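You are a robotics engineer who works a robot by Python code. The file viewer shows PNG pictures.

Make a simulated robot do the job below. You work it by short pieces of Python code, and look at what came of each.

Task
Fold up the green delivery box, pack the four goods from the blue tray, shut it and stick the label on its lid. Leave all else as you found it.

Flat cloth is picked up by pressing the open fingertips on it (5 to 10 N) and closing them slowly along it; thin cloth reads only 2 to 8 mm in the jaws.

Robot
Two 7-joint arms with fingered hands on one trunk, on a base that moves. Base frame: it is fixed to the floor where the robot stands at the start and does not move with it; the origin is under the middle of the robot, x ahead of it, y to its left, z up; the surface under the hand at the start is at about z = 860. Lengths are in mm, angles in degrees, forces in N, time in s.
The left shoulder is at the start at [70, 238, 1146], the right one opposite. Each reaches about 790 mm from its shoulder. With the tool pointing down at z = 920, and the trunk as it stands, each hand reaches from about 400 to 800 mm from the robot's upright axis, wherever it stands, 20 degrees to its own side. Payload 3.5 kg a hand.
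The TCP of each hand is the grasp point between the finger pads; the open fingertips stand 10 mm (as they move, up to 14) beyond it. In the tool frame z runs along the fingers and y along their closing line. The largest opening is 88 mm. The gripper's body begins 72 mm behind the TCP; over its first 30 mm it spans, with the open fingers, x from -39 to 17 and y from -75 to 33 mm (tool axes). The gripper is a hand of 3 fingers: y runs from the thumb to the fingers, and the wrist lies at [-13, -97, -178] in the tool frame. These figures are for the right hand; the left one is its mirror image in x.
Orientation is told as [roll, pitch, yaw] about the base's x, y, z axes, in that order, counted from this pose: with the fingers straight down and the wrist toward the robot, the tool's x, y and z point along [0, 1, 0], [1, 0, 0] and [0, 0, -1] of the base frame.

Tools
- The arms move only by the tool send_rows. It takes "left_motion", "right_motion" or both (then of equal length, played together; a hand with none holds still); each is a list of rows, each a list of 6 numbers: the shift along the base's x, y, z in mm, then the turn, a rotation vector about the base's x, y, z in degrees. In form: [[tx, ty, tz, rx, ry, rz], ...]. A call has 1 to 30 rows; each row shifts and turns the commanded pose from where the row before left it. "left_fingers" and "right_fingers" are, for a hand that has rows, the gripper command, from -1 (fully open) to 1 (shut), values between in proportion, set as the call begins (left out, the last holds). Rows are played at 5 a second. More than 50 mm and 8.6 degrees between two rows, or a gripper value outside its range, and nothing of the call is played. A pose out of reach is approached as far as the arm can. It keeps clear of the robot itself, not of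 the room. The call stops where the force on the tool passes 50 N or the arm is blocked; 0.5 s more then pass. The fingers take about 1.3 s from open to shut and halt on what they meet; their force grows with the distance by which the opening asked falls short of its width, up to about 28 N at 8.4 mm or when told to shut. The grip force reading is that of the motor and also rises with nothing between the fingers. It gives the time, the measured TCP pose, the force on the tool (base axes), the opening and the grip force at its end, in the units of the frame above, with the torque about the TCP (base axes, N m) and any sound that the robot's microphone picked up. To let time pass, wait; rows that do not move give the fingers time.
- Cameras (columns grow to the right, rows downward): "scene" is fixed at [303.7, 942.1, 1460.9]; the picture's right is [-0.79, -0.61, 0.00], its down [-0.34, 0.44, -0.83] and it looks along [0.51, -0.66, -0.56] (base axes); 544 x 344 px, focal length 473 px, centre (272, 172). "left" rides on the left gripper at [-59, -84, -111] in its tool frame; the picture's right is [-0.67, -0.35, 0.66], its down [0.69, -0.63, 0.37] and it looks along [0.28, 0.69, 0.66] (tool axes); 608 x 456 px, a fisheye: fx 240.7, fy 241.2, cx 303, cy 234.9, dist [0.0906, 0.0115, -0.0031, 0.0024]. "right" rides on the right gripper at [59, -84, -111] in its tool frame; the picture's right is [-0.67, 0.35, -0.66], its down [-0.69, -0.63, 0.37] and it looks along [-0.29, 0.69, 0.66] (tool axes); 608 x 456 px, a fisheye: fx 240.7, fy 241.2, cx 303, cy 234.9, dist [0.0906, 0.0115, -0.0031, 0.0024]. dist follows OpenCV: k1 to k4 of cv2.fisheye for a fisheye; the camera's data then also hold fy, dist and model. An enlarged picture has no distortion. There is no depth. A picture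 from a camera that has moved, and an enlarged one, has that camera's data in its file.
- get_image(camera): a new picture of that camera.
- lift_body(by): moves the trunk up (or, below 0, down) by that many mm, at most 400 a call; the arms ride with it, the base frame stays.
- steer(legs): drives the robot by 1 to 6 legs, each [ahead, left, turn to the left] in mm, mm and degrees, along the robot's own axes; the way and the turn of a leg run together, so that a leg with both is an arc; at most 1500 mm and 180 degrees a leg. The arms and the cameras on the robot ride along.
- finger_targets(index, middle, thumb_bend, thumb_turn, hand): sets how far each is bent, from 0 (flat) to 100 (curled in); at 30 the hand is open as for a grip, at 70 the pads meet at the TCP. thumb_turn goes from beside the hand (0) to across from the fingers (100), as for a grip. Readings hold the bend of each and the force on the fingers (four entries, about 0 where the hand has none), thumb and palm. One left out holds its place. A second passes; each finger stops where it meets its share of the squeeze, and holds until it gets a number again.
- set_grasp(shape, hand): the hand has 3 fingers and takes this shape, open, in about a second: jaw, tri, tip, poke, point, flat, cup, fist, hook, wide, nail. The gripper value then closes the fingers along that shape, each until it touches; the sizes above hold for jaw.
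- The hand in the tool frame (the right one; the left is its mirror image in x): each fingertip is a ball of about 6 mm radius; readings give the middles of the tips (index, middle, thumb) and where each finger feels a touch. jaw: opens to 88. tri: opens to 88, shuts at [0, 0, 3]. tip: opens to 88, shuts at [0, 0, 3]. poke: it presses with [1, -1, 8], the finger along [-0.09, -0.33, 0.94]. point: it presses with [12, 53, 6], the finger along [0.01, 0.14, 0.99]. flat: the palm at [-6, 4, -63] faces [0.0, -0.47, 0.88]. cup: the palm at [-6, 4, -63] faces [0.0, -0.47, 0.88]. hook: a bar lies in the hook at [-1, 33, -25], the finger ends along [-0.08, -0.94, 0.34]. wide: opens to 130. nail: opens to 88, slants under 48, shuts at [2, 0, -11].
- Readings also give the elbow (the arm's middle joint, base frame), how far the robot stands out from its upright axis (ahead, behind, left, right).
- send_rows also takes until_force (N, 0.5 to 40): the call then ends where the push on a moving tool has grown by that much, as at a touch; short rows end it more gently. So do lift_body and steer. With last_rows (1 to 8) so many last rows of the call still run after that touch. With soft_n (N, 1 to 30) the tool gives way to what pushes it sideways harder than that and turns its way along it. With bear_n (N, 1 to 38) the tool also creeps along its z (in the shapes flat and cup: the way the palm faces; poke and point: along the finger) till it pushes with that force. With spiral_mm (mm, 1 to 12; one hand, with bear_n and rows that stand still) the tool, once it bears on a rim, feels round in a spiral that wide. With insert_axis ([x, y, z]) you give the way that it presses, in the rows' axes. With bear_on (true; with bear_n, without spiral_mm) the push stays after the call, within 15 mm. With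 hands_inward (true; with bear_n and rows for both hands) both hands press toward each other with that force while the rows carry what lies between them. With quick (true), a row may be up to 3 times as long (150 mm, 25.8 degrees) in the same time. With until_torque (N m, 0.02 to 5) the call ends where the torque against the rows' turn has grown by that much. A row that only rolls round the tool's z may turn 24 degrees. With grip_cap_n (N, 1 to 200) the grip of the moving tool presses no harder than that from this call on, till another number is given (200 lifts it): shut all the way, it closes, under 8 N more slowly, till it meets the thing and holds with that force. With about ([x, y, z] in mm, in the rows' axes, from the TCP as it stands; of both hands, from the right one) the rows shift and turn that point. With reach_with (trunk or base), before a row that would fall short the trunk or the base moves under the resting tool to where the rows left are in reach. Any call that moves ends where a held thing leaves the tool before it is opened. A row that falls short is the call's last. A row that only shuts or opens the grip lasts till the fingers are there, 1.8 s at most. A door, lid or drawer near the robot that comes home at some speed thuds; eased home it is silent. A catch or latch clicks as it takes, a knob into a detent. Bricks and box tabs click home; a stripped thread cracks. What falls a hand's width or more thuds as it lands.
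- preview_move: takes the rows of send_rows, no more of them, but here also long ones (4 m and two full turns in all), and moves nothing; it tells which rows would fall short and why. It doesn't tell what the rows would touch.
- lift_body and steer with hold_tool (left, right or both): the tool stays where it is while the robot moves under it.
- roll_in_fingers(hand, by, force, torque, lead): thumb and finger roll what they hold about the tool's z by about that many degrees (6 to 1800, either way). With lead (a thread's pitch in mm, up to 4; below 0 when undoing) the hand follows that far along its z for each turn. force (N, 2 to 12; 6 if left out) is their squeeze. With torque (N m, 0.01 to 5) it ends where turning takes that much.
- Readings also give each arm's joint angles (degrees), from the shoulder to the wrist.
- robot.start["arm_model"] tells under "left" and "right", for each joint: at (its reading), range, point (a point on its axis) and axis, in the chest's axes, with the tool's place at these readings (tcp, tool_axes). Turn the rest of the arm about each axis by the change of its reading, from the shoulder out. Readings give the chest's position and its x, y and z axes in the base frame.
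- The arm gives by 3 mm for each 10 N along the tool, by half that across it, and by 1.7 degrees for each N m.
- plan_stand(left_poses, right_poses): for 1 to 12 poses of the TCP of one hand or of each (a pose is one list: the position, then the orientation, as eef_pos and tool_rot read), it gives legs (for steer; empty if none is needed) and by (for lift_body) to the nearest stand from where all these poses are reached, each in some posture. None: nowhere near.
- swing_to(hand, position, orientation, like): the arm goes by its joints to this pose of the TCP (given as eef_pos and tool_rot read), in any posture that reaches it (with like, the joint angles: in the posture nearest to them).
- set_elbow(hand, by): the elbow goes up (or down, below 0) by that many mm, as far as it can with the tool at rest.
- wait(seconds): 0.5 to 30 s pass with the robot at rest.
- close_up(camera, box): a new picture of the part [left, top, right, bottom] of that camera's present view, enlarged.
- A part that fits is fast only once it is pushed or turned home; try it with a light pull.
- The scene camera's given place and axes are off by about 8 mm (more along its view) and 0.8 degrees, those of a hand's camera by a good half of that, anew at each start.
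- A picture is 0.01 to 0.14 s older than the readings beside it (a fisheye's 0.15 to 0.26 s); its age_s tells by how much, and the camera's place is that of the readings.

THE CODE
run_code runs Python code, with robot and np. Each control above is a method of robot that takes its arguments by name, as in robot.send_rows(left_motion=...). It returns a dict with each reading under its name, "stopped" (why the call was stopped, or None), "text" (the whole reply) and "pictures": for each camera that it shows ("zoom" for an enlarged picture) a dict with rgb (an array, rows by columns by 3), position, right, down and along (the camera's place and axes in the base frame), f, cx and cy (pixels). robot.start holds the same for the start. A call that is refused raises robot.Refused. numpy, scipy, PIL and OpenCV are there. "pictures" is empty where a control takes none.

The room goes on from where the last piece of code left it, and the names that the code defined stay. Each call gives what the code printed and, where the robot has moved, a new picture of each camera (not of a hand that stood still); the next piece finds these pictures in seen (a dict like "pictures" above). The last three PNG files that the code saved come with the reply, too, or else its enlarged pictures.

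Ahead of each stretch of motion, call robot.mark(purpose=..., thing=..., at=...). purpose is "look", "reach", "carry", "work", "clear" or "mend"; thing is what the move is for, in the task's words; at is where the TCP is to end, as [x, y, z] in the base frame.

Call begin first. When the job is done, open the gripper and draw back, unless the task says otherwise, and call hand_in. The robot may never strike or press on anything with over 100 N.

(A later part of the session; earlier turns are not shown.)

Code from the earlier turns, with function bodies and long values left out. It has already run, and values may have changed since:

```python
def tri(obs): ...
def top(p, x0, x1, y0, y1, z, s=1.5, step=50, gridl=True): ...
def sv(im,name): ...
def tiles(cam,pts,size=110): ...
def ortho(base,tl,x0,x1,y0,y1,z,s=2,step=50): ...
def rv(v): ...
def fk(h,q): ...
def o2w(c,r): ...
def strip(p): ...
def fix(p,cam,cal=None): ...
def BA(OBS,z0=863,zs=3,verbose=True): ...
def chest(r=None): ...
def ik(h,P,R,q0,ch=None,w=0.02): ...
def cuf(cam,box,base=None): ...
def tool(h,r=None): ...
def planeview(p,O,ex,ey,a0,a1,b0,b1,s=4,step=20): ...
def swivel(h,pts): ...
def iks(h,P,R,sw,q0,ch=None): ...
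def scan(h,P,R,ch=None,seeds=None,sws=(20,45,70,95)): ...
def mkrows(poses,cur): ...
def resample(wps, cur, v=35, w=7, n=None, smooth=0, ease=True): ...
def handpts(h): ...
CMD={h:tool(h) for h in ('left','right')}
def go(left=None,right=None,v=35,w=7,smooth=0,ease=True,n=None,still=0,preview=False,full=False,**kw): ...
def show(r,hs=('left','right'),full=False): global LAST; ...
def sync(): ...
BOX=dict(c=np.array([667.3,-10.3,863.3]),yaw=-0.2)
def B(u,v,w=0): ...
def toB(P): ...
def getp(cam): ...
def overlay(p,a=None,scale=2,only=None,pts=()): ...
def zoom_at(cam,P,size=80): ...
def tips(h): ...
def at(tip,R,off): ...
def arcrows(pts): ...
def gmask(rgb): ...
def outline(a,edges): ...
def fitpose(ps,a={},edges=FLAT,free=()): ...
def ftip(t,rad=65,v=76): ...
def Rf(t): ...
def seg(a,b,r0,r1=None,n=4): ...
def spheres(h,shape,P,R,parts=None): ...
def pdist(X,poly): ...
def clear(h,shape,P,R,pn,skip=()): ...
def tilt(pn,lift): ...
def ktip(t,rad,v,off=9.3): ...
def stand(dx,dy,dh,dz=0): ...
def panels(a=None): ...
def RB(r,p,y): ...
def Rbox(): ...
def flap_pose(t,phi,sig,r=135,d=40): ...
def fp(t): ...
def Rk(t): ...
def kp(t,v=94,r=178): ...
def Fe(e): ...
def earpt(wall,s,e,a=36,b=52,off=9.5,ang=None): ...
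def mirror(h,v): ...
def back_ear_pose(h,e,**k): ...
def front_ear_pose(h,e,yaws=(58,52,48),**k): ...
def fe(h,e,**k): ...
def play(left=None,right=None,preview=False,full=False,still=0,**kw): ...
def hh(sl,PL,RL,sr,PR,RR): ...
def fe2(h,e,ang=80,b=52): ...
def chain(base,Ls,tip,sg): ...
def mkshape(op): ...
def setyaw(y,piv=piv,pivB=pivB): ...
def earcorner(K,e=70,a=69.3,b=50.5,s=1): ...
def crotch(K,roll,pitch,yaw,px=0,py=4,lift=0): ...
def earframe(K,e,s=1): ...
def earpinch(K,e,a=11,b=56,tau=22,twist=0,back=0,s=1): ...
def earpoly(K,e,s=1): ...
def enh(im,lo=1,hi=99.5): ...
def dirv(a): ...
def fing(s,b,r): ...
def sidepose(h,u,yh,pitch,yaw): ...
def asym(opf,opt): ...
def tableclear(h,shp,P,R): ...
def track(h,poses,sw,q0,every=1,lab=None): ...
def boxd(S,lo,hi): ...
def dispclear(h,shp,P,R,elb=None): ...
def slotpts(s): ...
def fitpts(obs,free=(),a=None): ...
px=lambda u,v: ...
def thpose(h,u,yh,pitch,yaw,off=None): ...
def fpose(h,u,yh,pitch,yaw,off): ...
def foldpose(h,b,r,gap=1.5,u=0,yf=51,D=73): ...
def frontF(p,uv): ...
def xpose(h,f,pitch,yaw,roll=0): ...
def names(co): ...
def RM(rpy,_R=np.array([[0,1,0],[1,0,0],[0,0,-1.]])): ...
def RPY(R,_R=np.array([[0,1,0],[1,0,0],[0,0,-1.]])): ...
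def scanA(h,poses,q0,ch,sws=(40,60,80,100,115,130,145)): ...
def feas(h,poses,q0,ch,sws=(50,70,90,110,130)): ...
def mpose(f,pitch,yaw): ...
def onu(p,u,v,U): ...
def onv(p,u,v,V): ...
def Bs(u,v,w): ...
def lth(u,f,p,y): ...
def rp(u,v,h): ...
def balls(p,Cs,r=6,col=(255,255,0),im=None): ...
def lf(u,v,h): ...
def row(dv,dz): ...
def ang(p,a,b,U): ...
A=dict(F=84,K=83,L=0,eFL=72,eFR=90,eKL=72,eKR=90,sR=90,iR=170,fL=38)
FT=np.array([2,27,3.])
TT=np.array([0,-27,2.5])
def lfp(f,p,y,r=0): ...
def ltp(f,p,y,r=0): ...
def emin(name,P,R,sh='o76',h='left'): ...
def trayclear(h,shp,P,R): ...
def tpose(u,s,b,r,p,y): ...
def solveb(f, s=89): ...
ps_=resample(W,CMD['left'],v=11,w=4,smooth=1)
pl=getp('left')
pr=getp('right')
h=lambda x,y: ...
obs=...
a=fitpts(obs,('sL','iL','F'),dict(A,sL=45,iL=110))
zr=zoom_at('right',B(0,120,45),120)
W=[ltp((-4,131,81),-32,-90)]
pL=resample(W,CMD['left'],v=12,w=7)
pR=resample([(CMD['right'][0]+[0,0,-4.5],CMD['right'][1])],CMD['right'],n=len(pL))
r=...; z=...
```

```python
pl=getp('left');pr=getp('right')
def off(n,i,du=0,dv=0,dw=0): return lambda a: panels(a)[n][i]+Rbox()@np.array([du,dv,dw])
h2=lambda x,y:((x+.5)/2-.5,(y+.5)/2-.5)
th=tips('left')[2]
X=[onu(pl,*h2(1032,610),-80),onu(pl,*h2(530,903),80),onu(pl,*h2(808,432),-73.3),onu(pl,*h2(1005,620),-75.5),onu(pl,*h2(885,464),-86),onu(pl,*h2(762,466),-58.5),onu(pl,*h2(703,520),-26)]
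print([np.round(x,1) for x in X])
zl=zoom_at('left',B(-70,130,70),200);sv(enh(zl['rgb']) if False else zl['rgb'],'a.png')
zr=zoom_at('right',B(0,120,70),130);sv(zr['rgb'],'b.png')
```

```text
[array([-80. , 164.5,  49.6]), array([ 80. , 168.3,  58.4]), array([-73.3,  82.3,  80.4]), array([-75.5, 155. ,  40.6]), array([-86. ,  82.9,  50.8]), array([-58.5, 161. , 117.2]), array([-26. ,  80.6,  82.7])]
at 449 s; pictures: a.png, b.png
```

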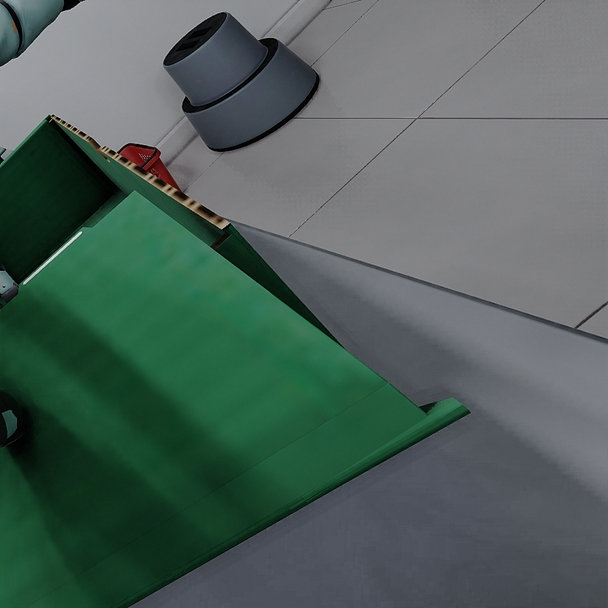

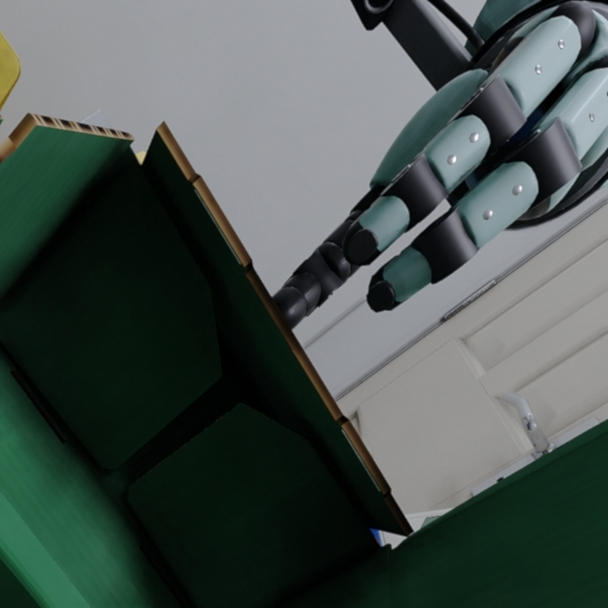

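```python
P0,R0_=CMD['left'];b0=toB(P0);print(b0.round(1))
pL=[(P0,R0_)]*2+resample([(B(-4,108,94),RB(0,-2,-90))],CMD['left'],v=12,w=7.5)
robot.mark(purpose='mend',thing='left inner wall of the green delivery box',at=[float(x) for x in pL[-1][0]])
r=play(left=pL,left_fingers=0.80,full=True)
print([toB(t).round(1) for t in tips('left')])
z=zoom_at('scene',B(0,100,50),170);sv(z['rgb'],'a.png')
sv(overlay(getp('left'),dict(A,sL=63,iL=104),2,only=['sL','iL','F']),'b.png');zr=zoom_at('right',B(0,120,70),130);sv(zr['rgb'],'c.png')
```

```text
[ -4.  109.4  97.4]
t 452.6 stopped None
  left [481.0, 236.4, 958.2] [0.0, -3.2, -98.7] F [0.6, 0.0, 0.5] w 8.0 gf 0.1 ff [0.8, 0.0, 0.0, 0.1, 0.1, 0.0] touch [[-7.8, 11.9, 11.2], None, None]
     q [119.8, 34.5, -127.3, 73.9, -10.0, 53.6, 74.6] elbow [299.2, 487.8, 1268.4] jaw bend [65.0, 66.0, 66.0, 100.0] tips [[-5.0, 10.8, 4.6], [9.2, 10.9, 3.0], [-0.5, -11.1, 4.0]]
   ['stops so far: 1, the hardest at 53 N']
   base [-56.3, 228.9, 0.1] chest [-39.4, 226.9, 1144.4] [-221.0, 233.0]
[array([-10.8,  97.5,  90.9]), array([ 3.4, 97.5, 92.5]), array([ -6.4, 119.4,  90.3])]
at 453 s; pictures: scene, left, a.png, b.png, c.png
```

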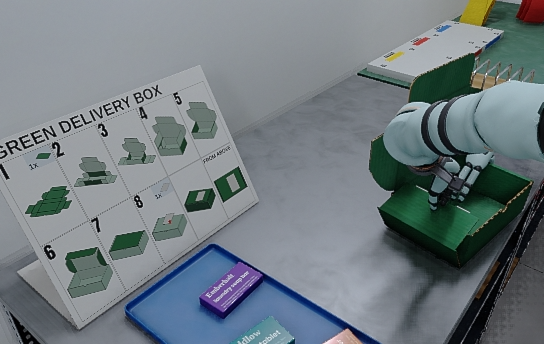

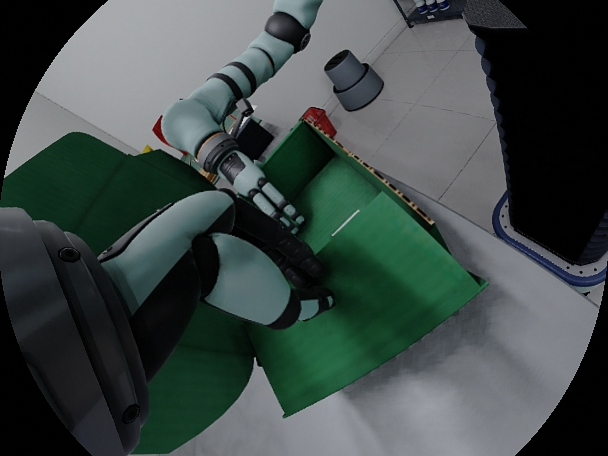

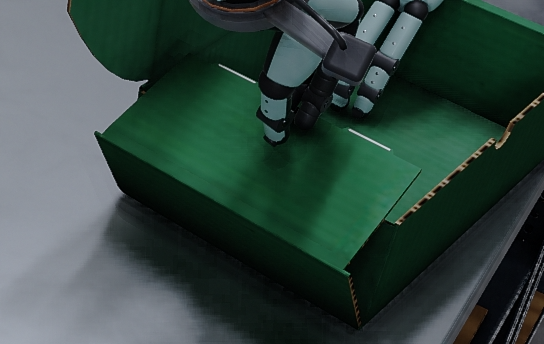

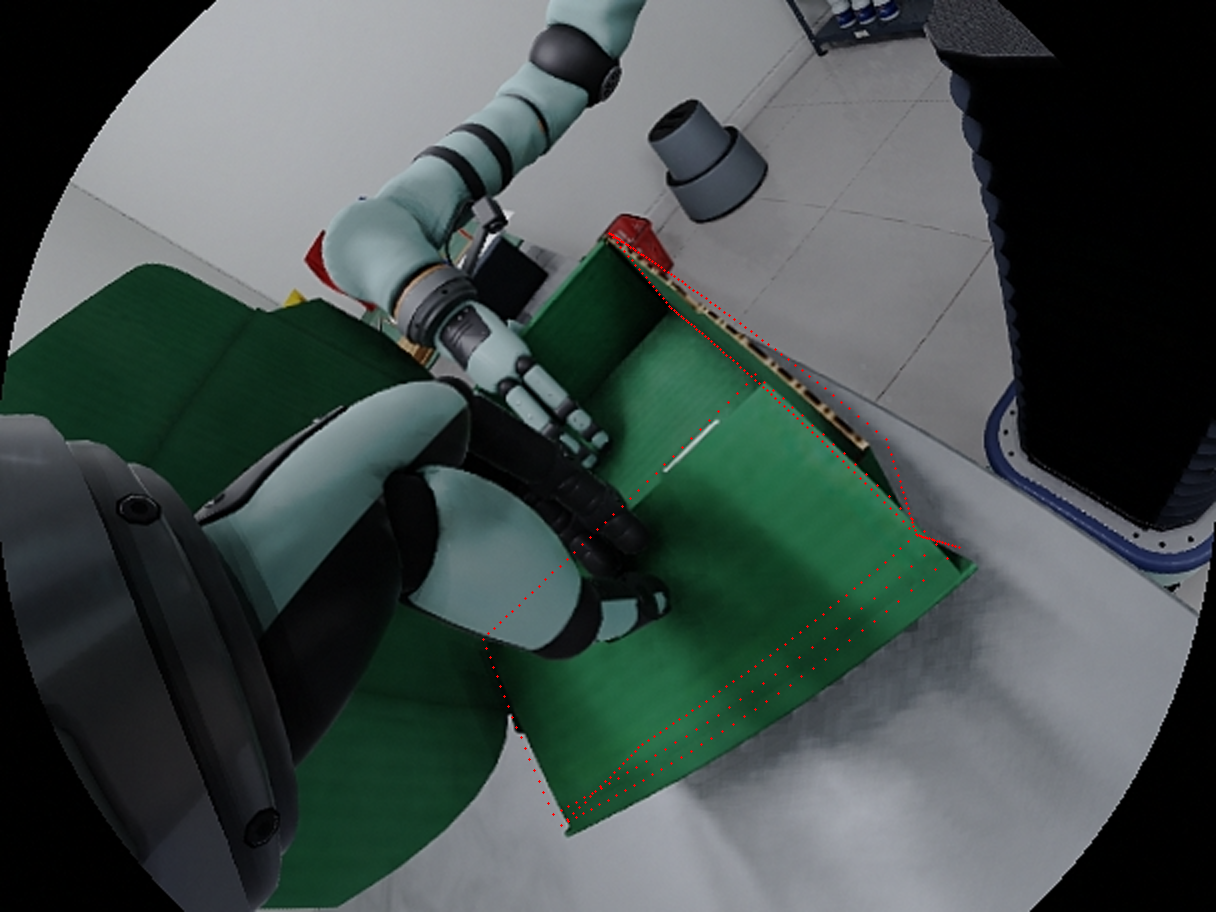

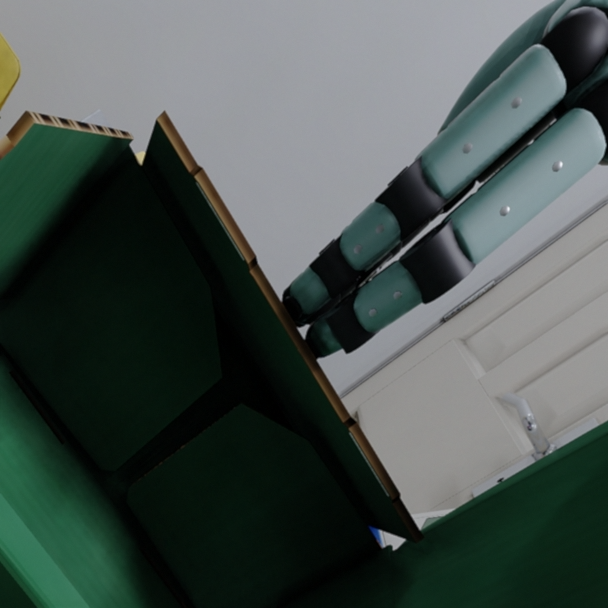

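```python
F80=np.array([2,45.5,3.]);T80=np.array([0,-46,1.5])
P0,R0_=CMD['left'];b0=toB(P0)
pL=[(B(b0[0],b0[1]+dv,b0[2]+dz),R0_) for dv,dz in ((12,-.8),(19,-1.6),(25,-2.4),(29,-3))]
e0=at(B(-2,94,88),RB(0,-6,-90),F80);e1=at(B(-2,93,87.5),RB(0,-24,-90),F80)
pL+=[e0]+resample([e1],e0,v=10,w=6,ease=False)
for P,R in pL: print(toB(P).round(),toB(P+R@F80)[1:].round(),toB(P+R@T80)[1:].round(),clear('left','o80',P,R,panels(dict(A,sL=63,iL=106)),skip=('base',)))
r=play(left=pL,preview=True)
if 'every row is in reach' in r['text']:
    robot.mark(purpose='mend',thing='left wall of the green delivery box',at=[float(x) for x in pL[-1][0]])
    r=play(left=pL,left_fingers=1-2*80/88,full=True)
    print([toB(t).round(1) for t in tips('left')])
    z=zoom_at('scene',B(0,100,50),170);sv(z['rgb'],'a.png')
    sv(overlay(getp('left'),dict(A,sL=63,iL=106),2,only=['sL','iL']),'b.png');zr=zoom_at('right',B(0,120,70),130);sv(zr['rgb'],'c.png')
```

```text
[ -4. 120.  93.] [74. 92.] [166.  90.] {'idx': ('iL', 2), 'mid': ('iL', 2), 'th': ('iL', 12), 'palm': ('iL', 68), 'body': ('fL', 66)}
[ -4. 127.  92.] [81. 91.] [173.  89.] {'idx': ('iL', -3), 'mid': ('iL', -3), 'th': ('iL', 17), 'palm': ('iL', 68), 'body': ('fL', 68)}
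[ -4. 133.  92.] [87. 90.] [179.  88.] {'idx': ('iL', -3), 'mid': ('iL', -3), 'th': ('iL', 21), 'palm': ('iL', 69), 'body': ('fL', 70)}
[ -4. 137.  91.] [91. 90.] [183.  88.] {'idx': ('iL', -3), 'mid': ('iL', -3), 'th': ('iL', 25), 'palm': ('iL', 69), 'body': ('fL', 71)}
[ -4. 140.  86.] [94. 88.] [185.  80.] {'idx': ('iL', -4), 'mid': ('iL', -4), 'th': ('sL', 23), 'palm': ('iL', 67), 'body': ('fL', 73)}
[ -4. 138.  81.] [93. 88.] [183.  70.] {'idx': ('iL', -4), 'mid': ('iL', -4), 'th': ('sL', 19), 'palm': ('iL', 64), 'body': ('fL', 75)}
[ -4. 137.  77.] [93. 88.] [180.  61.] {'idx': ('iL', -4), 'mid': ('iL', -4), 'th': ('sL', 17), 'palm': ('iL', 60), 'body': ('iL', 74)}
[ -4. 136.  72.] [93. 88.] [177.  52.] {'idx': ('iL', -4), 'mid': ('iL', -4), 'th': ('sL', 17), 'palm': ('iL', 54), 'body': ('iL', 68)}
8 rows: every row is in reach
left fingertips at the last pose, as now bent (base frame): [[477.0, 253.0, 937.0], [491.0, 252.0, 938.0], [485.0, 273.0, 928.0]]
t 455.4 stopped None
  left [483.5, 262.7, 935.5] [0.5, -25.0, -99.0] F [0.1, 1.2, 0.7] w 75.7 gf 0.0 ff [0.0, 0.6, 0.1, 0.0, 0.1, 0.0] touch [None, [5.9, 48.3, 10.2], None]
     q [102.4, 44.2, -114.9, 71.7, -3.3, 60.9, 53.3] elbow [304.6, 557.2, 1196.3] jaw bend [33.0, 34.0, 36.0, 98.0] tips [[-5.8, 48.9, 1.0], [9.0, 46.0, 4.0], [0.1, -46.8, 2.4]]
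   ['stops so far: 1, the hardest at 53 N']
   base [-56.3, 228.9, 0.1] chest [-39.3, 227.4, 1144.1] [-221.0, 233.0]
[array([-13.3,  90.1,  91.9]), array([ 1.5, 91.5, 88.1]), array([ -7.4, 176.3,  50.2])]
at 455 s; pictures: scene, left, a.png, b.png, c.png
```

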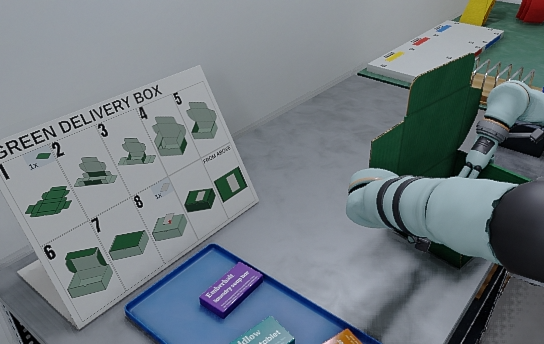

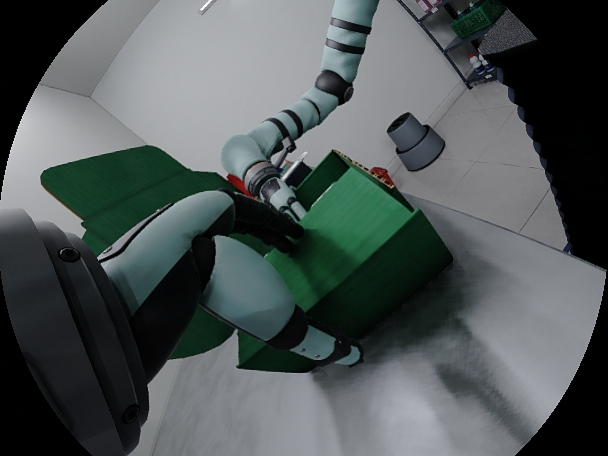

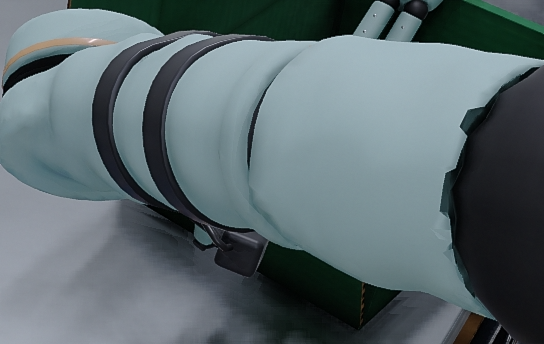

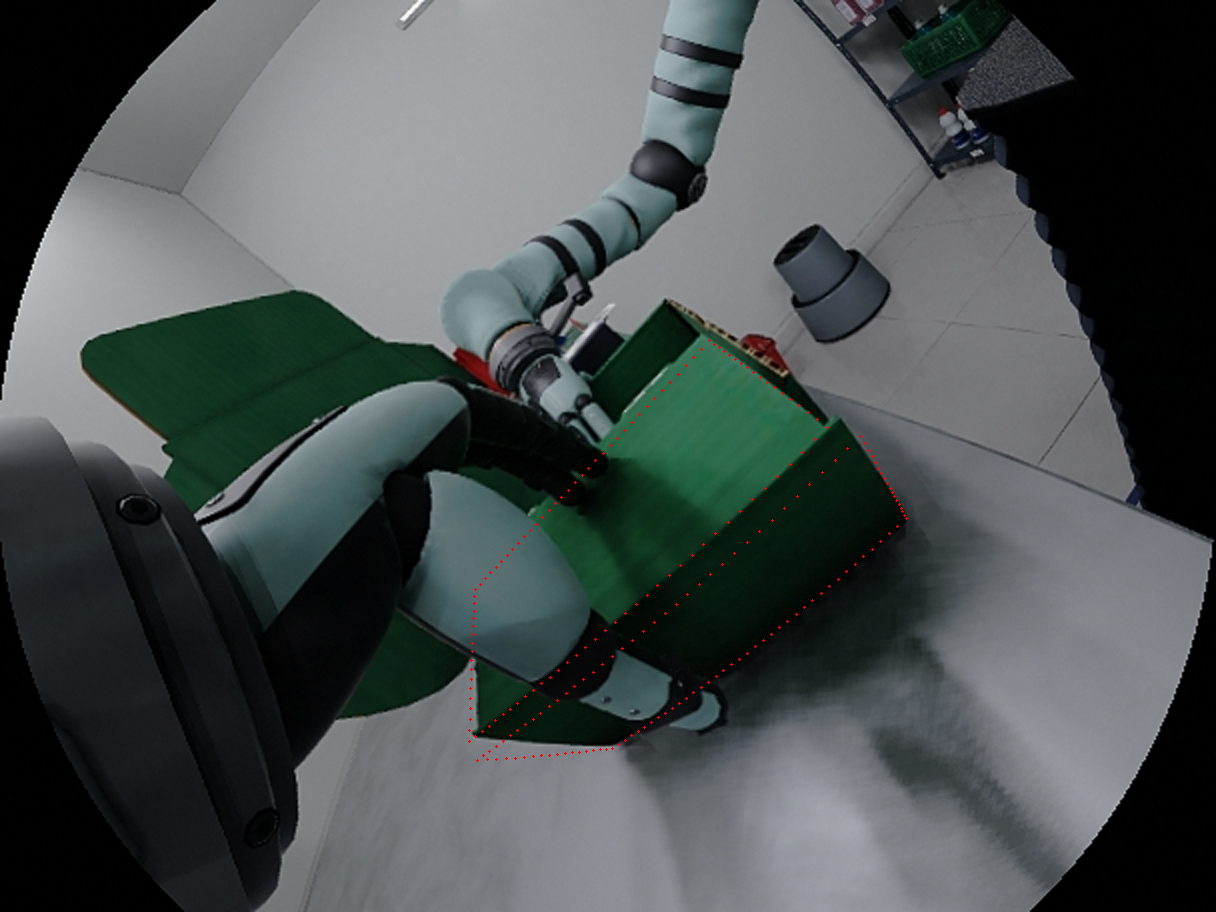

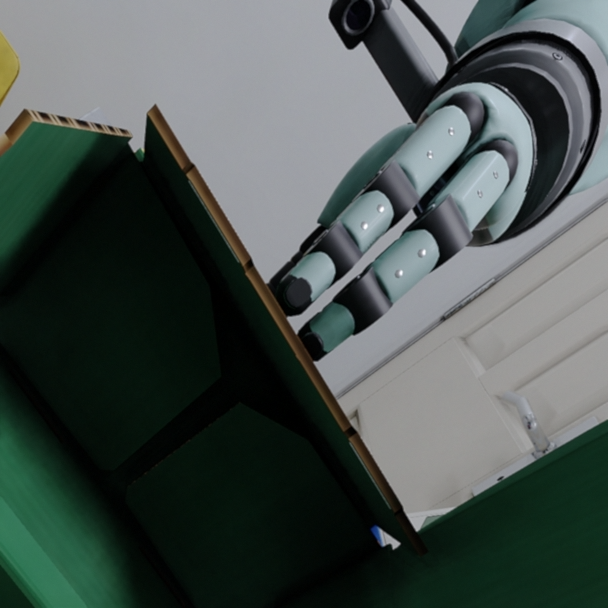

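```python
T44=np.array([0,-28.3,2.5]);F44=np.array([2,28.5,3.])
lt=lambda f,p: at(B(*f),RB(0,p,-90),T44)
pL=resample([lt((-4,143,60),-27),lt((-4,129.5,61),-24)],CMD['left'],v=9,w=6,ease=False)
for P,R in pL: print(toB(P).round(),toB(P+R@F44)[1:].round(),toB(P+R@T44)[1:].round(),clear('left','o42',P,R,panels(dict(A,sL=90,iL=94)),skip=('base',)))
pL2=resample([lt((-4,129.5,45),-17),lt((-4,129.5,33),-12)],pL[-1],v=6,w=4,ease=False)
for P,R in pL2: print(toB(P).round(),toB(P+R@F44)[1:].round(),toB(P+R@T44)[1:].round(),solveb(toB(P+R@F44)[1:],90),clear('left','o42',P,R,panels(dict(A,sL=90,iL=94)),skip=('base','iL')))
robot.mark(purpose='work',thing='left wall of the green delivery box',at=[float(x) for x in pL2[-1][0]])
r=play(left=pL,left_fingers=0.0,full=True)
print([toB(t).round(1) for t in tips('left')])
z=zoom_at('scene',B(0,100,50),170);sv(z['rgb'],'a.png')
sv(overlay(getp('left'),dict(A,sL=90,iL=94),2,only=['sL','iL']),'b.png');zr=zoom_at('right',B(0,120,70),130);sv(zr['rgb'],'c.png')
```

```text
[ -4. 128.  73.] [101.  83.] [153.  59.] {'idx': ('iL', -4), 'mid': ('iL', -4), 'th': ('sL', 21), 'palm': ('iL', 57), 'body': ('fL', 76)}
[ -4. 120.  75.] [94. 85.] [145.  60.] {'idx': ('iL', -2), 'mid': ('iL', -2), 'th': ('sL', 13), 'palm': ('iL', 56), 'body': ('fL', 74)}
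[ -4. 113.  75.] [86. 85.] [137.  60.] {'idx': ('iL', -2), 'mid': ('iL', -2), 'th': ('sL', 5), 'palm': ('iL', 54), 'body': ('fL', 71)}
[ -4. 105.  75.] [77. 84.] [130.  61.] {'idx': ('iL', -2), 'mid': ('iL', -2), 'th': ('sL', -2), 'palm': ('iL', 51), 'body': ('fL', 69)}
[ -4. 104.  69.] [77. 77.] [130.  56.] (np.float64(104.0), 40) {'idx': ('eFL', 36), 'mid': ('eKL', 37), 'th': ('sL', -2), 'palm': ('sL', 50), 'body': ('sL', 65)}
[ -4. 104.  64.] [76. 71.] [130.  52.] (np.float64(112.0), 41) {'idx': ('eFL', 36), 'mid': ('eKL', 36), 'th': ('sL', -2), 'palm': ('sL', 45), 'body': ('sL', 60)}
[ -4. 103.  58.] [75. 64.] [130.  47.] (np.float64(120.0), 43) {'idx': ('eFL', 36), 'mid': ('eKL', 36), 'th': ('sL', -2), 'palm': ('sL', 40), 'body': ('sL', 56)}
[ -4. 103.  52.] [75. 57.] [130.  42.] (np.float64(126.0), 46) {'idx': ('eFL', 36), 'mid': ('eKL', 37), 'th': ('sL', -2), 'palm': ('sL', 35), 'body': ('sL', 51)}
[ -4. 103.  47.] [74. 51.] [130.  38.] (np.float64(132.0), 50) {'idx': ('sL', 36), 'mid': ('eKL', 37), 'th': ('sL', -2), 'palm': ('sL', 30), 'body': ('sL', 47)}
[ -4. 102.  41.] [74. 44.] [130.  33.] (np.float64(136.0), 54) {'idx': ('sL', 35), 'mid': ('sL', 36), 'th': ('sL', -2), 'palm': ('sL', 25), 'body': ('sL', 42)}
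t 456.7 stopped None
  left [478.0, 237.6, 934.8] [0.4, -25.0, -98.9] F [0.1, 13.1, 0.6] w 27.2 gf 5.4 ff [2.1, 0.0, 0.0, 0.1, 13.2, 0.0] touch [[-6.9, 10.8, 6.4], None, [-1.6, -12.8, 3.2]]
     q [103.0, 41.6, -114.1, 72.6, -1.8, 56.8, 55.8] elbow [307.9, 544.1, 1198.2] jaw bend [68.0, 61.0, 58.0, 100.0] tips [[-4.2, 12.1, 1.2], [9.3, 16.4, 1.0], [-2.1, -17.0, 1.7]]
   ['stops so far: 1, the hardest at 53 N']
   base [-56.3, 229.0, 0.1] chest [-41.1, 229.1, 1143.8] [-221.0, 233.0]
[array([-13.2,  97.7,  75.5]), array([ 0.3, 94. , 77.6]), array([-11.1, 123.9,  62.8])]
at 457 s; pictures: scene, left, a.png, b.png, c.png
```

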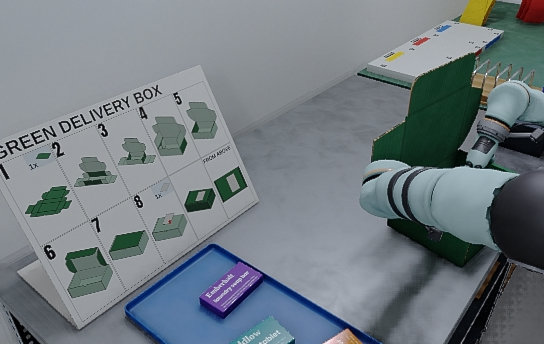

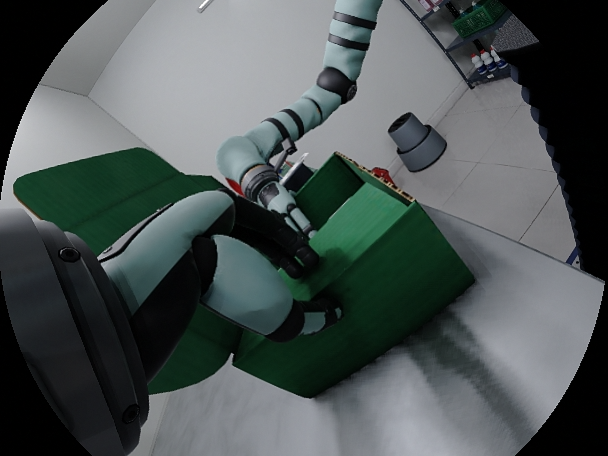

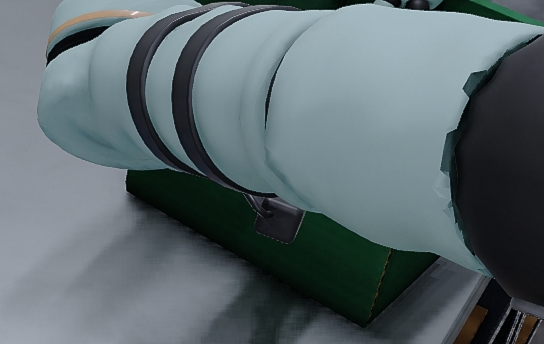

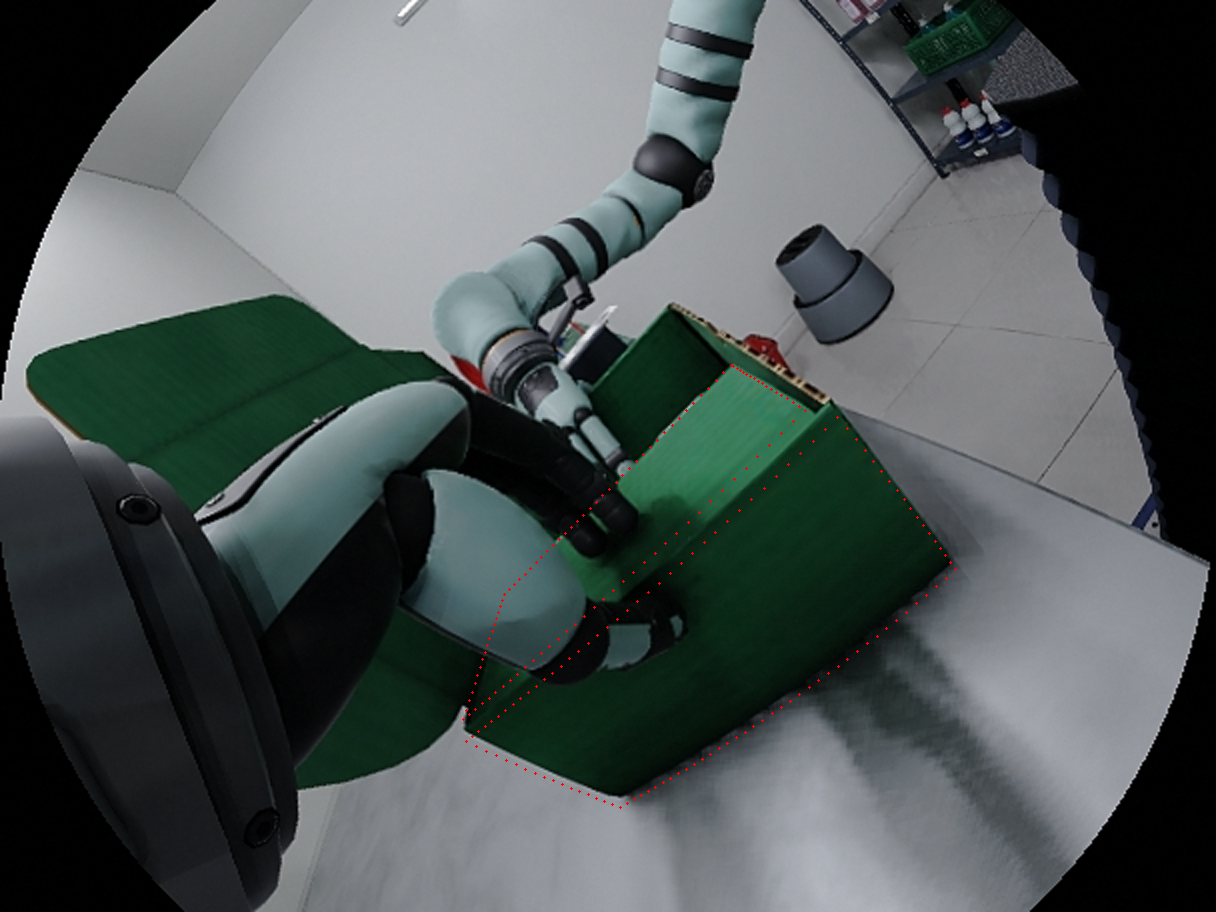

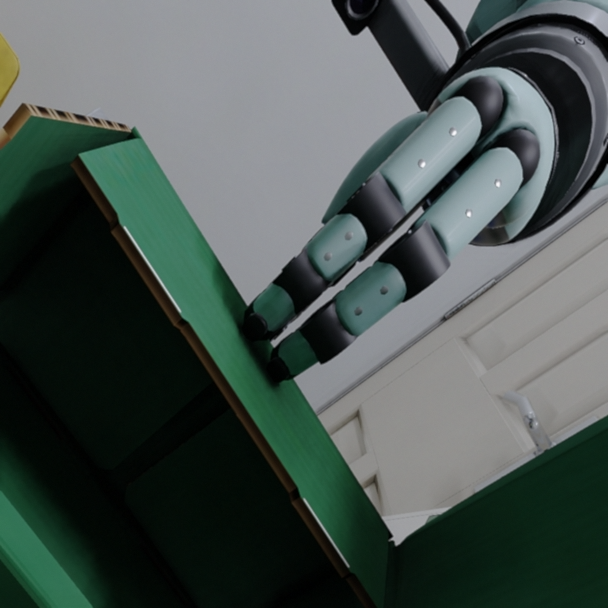

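```python
g=robot.get_image(camera='left');print(list(g.keys())[:50]);print(g['text'][:1500])
pl=getp('left');pr=getp('right');ps=getp('scene')
sv(overlay(pr,dict(A,sL=90,iL=110),2,only=['sL','iL','F','sR','K']),'a.png');sv(overlay(pl,dict(A,sL=90,iL=110),2,only=['sL','iL','F','sR','K']),'b.png')
```

```text
['stopped', 'text', 'taken', 'pictures']
taken
at 457 s; pictures: a.png, b.png
```

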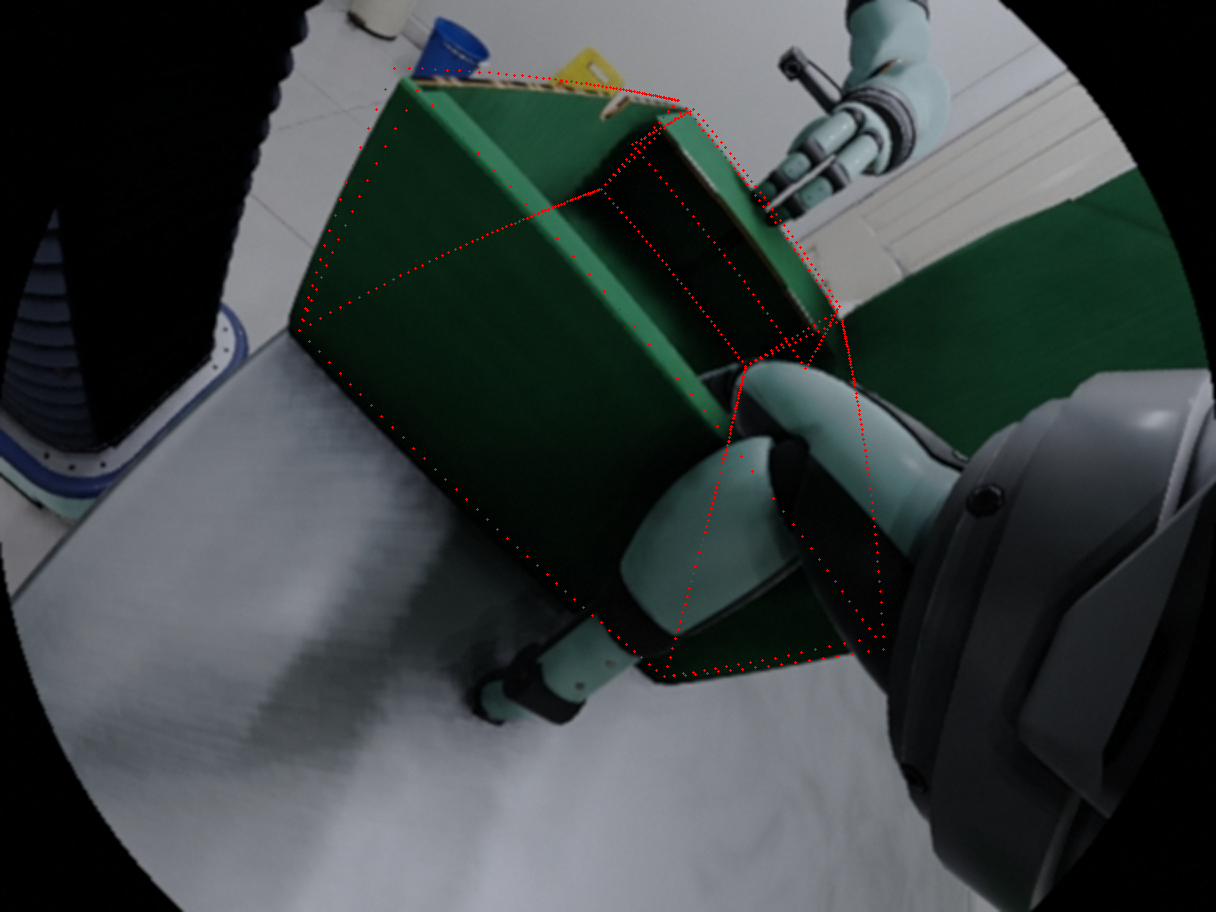

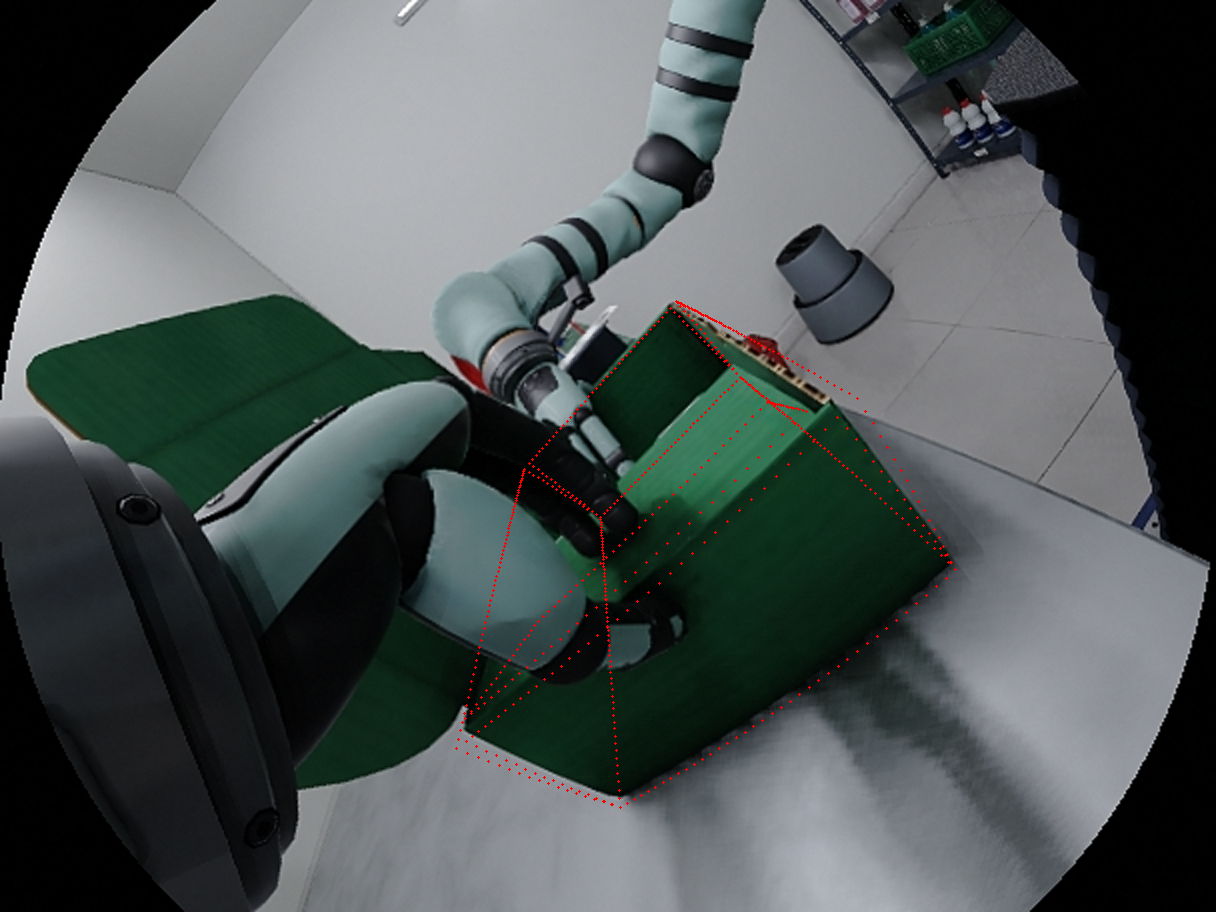

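```python
def bp(u,v,w): return lambda a: B(u,v,w)
obsL=[(pl,bp(-80,124.3,-2.5),h2(950,565)),(pl,bp(80,124.3,-2.5),h2(620,795)),(pl,bp(-80,124.3,76),h2(833,405)),(pl,bp(80,124.3,76),h2(465,730))]
obsR=[(pr,bp(-80,-124.3,-2.5),h2(289,325)),(pr,bp(80,-124.3,-2.5),h2(658,684)),(pr,bp(-80,-124.3,76),h2(401,80))]
fitpts(obsR);fitpts(obsL+obsR);fitpts(obsL)
print([toB(t).round(1) for t in tips('left')],toB(CMD['left'][0]).round(1),toB(tool('left')[0]).round(1))
```

```text
pose [469.12, 127.35, -9.71] res [-0.9, 3.5, -2.7, -0.3, 2.0, -0.6]
pose [468.58, 125.42, -9.25] res [3.5, 2.4, 1.8, 4.7, 1.1, 3.5, -0.1, 3.1, -3.6, 6.5, -2.5, 1.9, -1.6, 0.8]
pose [467.72, 122.28, -9.35] res [0.9, -0.4, 1.7, 1.2, -1.5, 1.3, 0.8, -0.8]
[array([-12.7, 103.9,  75.5]), array([  0.8, 100.3,  77.6]), array([-10.8, 130.1,  62.8])] [ -3.6 110.9  74.8] [ -8.6 115.5  71.5]
at 457 s; pictures: none, as the robot has not moved
```

```python
T40=np.array([0,-26,2.5]);F40=np.array([2,26.5,3.])
lt=lambda f,p: at(B(*f),RB(0,p,-90),T40)
pL2=resample([lt((-3,130,60),-23),lt((-3,129.8,45),-16),lt((-3,129.8,30),-10)],CMD['left'],v=5,w=4,ease=False)
print(len(pL2),[toB(P+R@F40)[1:].round() for P,R in pL2])
robot.mark(purpose='work',thing='left inner wall of the green delivery box',at=[float(x) for x in pL2[-1][0]])
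r=play(left=pL2,left_fingers=1-2*40/88,until_force=12,full=True);show(r,('right',))
print(toB(tool('left')[0]).round(1),[toB(t).round(1) for t in tips('left')])
z=zoom_at('scene',B(0,100,50),170);sv(z['rgb'],'a.png')
sv(overlay(getp('left'),dict(A,sL=90,iL=141),2,only=['sL','iL']),'b.png');zr=zoom_at('right',B(0,110,40),130);sv(zr['rgb'],'c.png')
```

```text
9 [array([82., 80.]), array([81., 75.]), array([80., 70.]), array([80., 64.]), array([79., 59.]), array([79., 54.]), array([79., 49.]), array([78., 44.]), array([78., 39.])]
t 459.5 stopped None
  left [479.2, 227.7, 901.8] [0.3, -11.0, -99.2] F [-0.1, 1.3, 3.9] w 40.1 gf 0.1 ff [0.9, 1.9, 0.1, 0.0, 1.9, 0.0] touch [[-4.5, 21.9, 5.5], [8.9, 22.4, 6.3], [0.1, -21.7, 3.3]]
     q [108.5, 34.2, -122.1, 71.0, -5.6, 50.8, 65.3] elbow [312.7, 501.8, 1213.4] jaw bend [52.0, 52.0, 50.0, 100.0] tips [[-4.6, 25.7, 2.5], [8.7, 26.3, 3.6], [-0.5, -27.1, 2.1]]
   ['stops so far: 1, the hardest at 53 N']
   base [-56.3, 228.9, 0.1] chest [-40.0, 227.3, 1143.3] [-221.0, 233.0]
t 459.5 stopped None
  right [474.6, 14.3, 867.2] [-0.6, -2.2, 81.3] F [-0.6, -5.8, 12.8] w 100.1 gf 0.0 ff [0.0, 10.2, 0.1, 0.1, 5.1, 0.1] touch [None, [-6.5, 58.0, 5.6], [9.4, -16.2, -70.1]]
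   ['stops so far: 1, the hardest at 53 N']
[ -5.8 105.9  38.5] [array([-10.3,  80.2,  40.9]), array([ 3. , 79.4, 40. ]), array([ -6.3, 132.1,  31.3])]
at 459 s; pictures: scene, left, a.png, b.png, c.png
```

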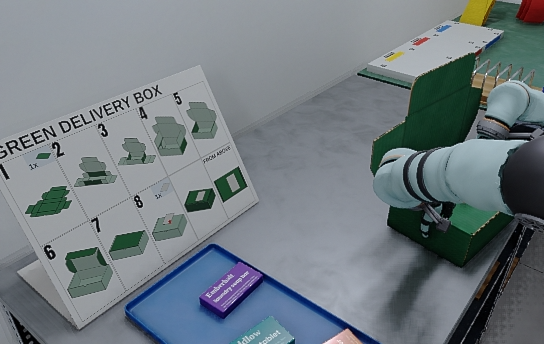

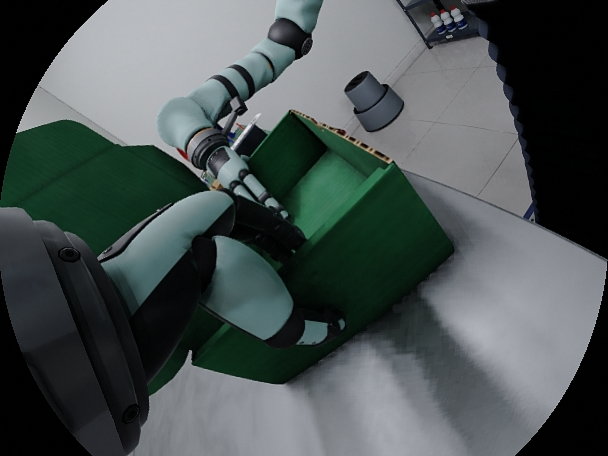

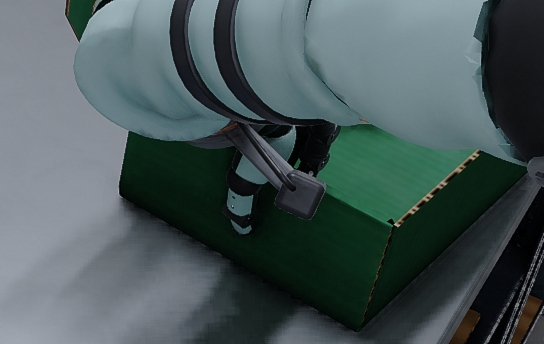

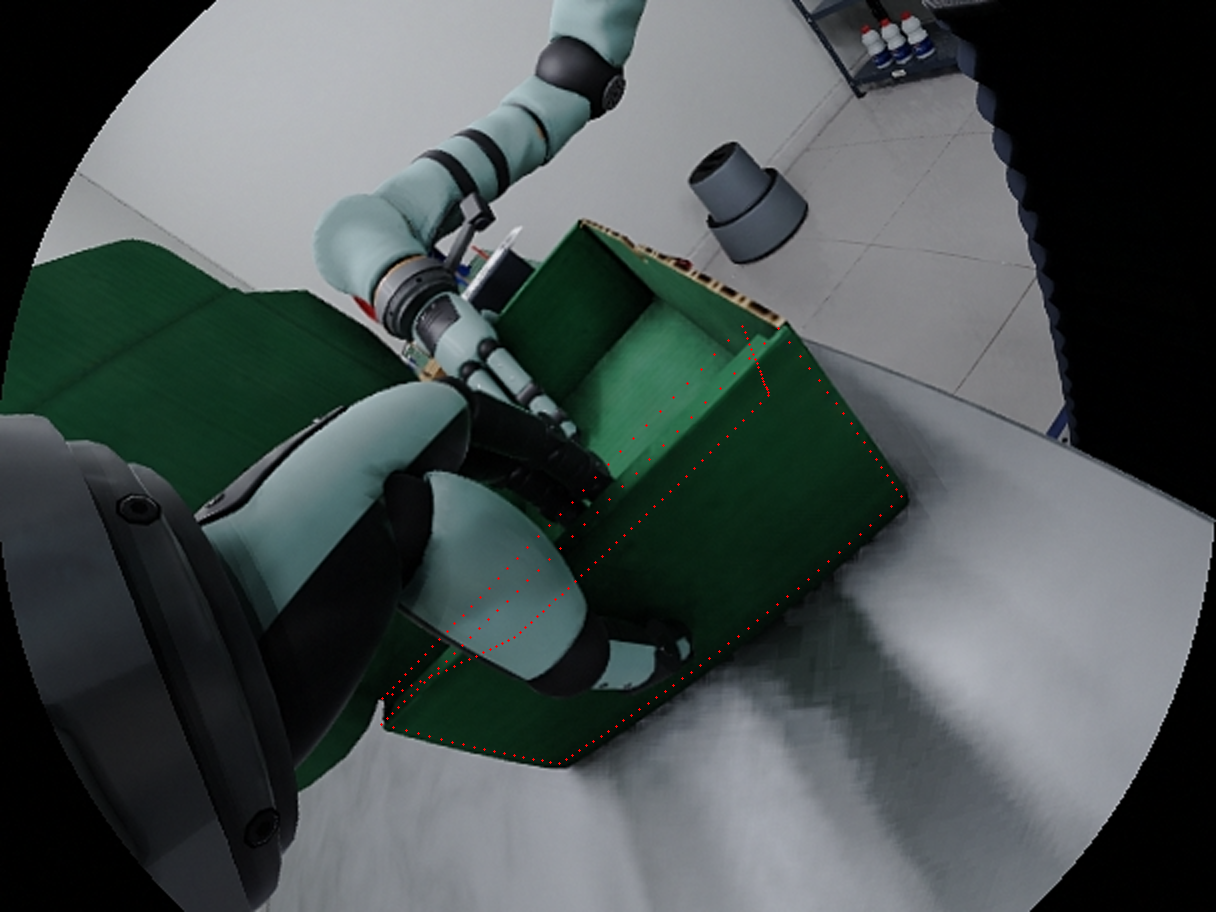

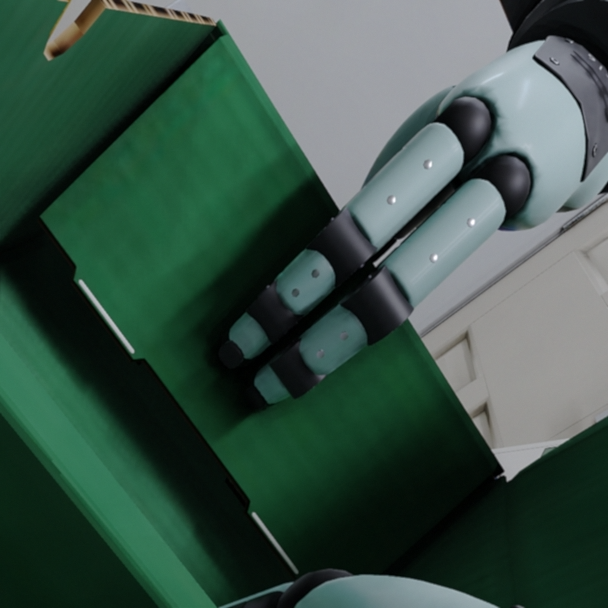

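```python
b0=toB(CMD['left'][0]);print(b0)
pL=[(B(-3,v_,h_),RB(0,p_,-90)) for v_,h_,p_ in ((109,33,-10),(113,29,-9.5),(116,26,-9),(118.5,24,-9),(120,23,-9))]
robot.mark(purpose='work',thing='left inner wall of the green delivery box',at=[float(x) for x in pL[-1][0]])
r=play(left=pL,left_fingers=1,grip_cap_n=7,still=2,full=True);show(r,('right',))
print(toB(tool('left')[0]).round(1),[toB(t).round(1) for t in tips('left')])
z=zoom_at('scene',B(0,100,50),170);sv(z['rgb'],'a.png')
zr=zoom_at('right',B(0,110,40),130);sv(zr['rgb'],'c.png');zr=zoom_at('right',B(0,115,3),80);sv(enh(zr['rgb']),'b.png')
```

```text
[ -3.  104.6  37. ]
t 461.0 stopped None
  left [480.3, 239.4, 889.1] [0.2, -10.2, -99.4] F [0.8, -2.5, 5.0] w 27.2 gf 6.9 ff [3.9, 2.4, 0.0, 0.0, 3.4, 0.0] touch [[-5.8, 15.3, 2.6], [10.2, 14.7, 2.9], [-0.7, -12.1, 1.9]]
     q [107.1, 34.6, -122.6, 70.2, -6.5, 51.3, 64.1] elbow [315.5, 505.6, 1207.7] jaw bend [59.0, 59.0, 58.0, 100.0] tips [[-5.3, 18.2, 3.2], [10.3, 18.6, 3.5], [0.1, -16.5, 0.9]]
   ['stops so far: 1, the hardest at 53 N']
   base [-56.3, 228.9, 0.1] chest [-40.4, 227.1, 1143.4] [-221.0, 233.0]
t 461.0 stopped None
  right [474.0, 15.6, 868.4] [-0.8, -1.9, 81.3] F [-0.7, -2.7, 13.1] w 98.7 gf 0.0 ff [0.1, 13.1, 0.0, 0.0, 0.8, 0.0] touch [None, [-7.6, 59.4, 7.6], [9.6, -15.1, -68.8]]
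   ['stops so far: 1, the hardest at 53 N']
[ -6.6 117.6  25.8] [array([-11.9,  99.1,  25.9]), array([ 3.7, 98.7, 25.7]), array([ -6.5, 133.7,  22. ])]
at 461 s; pictures: scene, left, a.png, c.png, b.png
```

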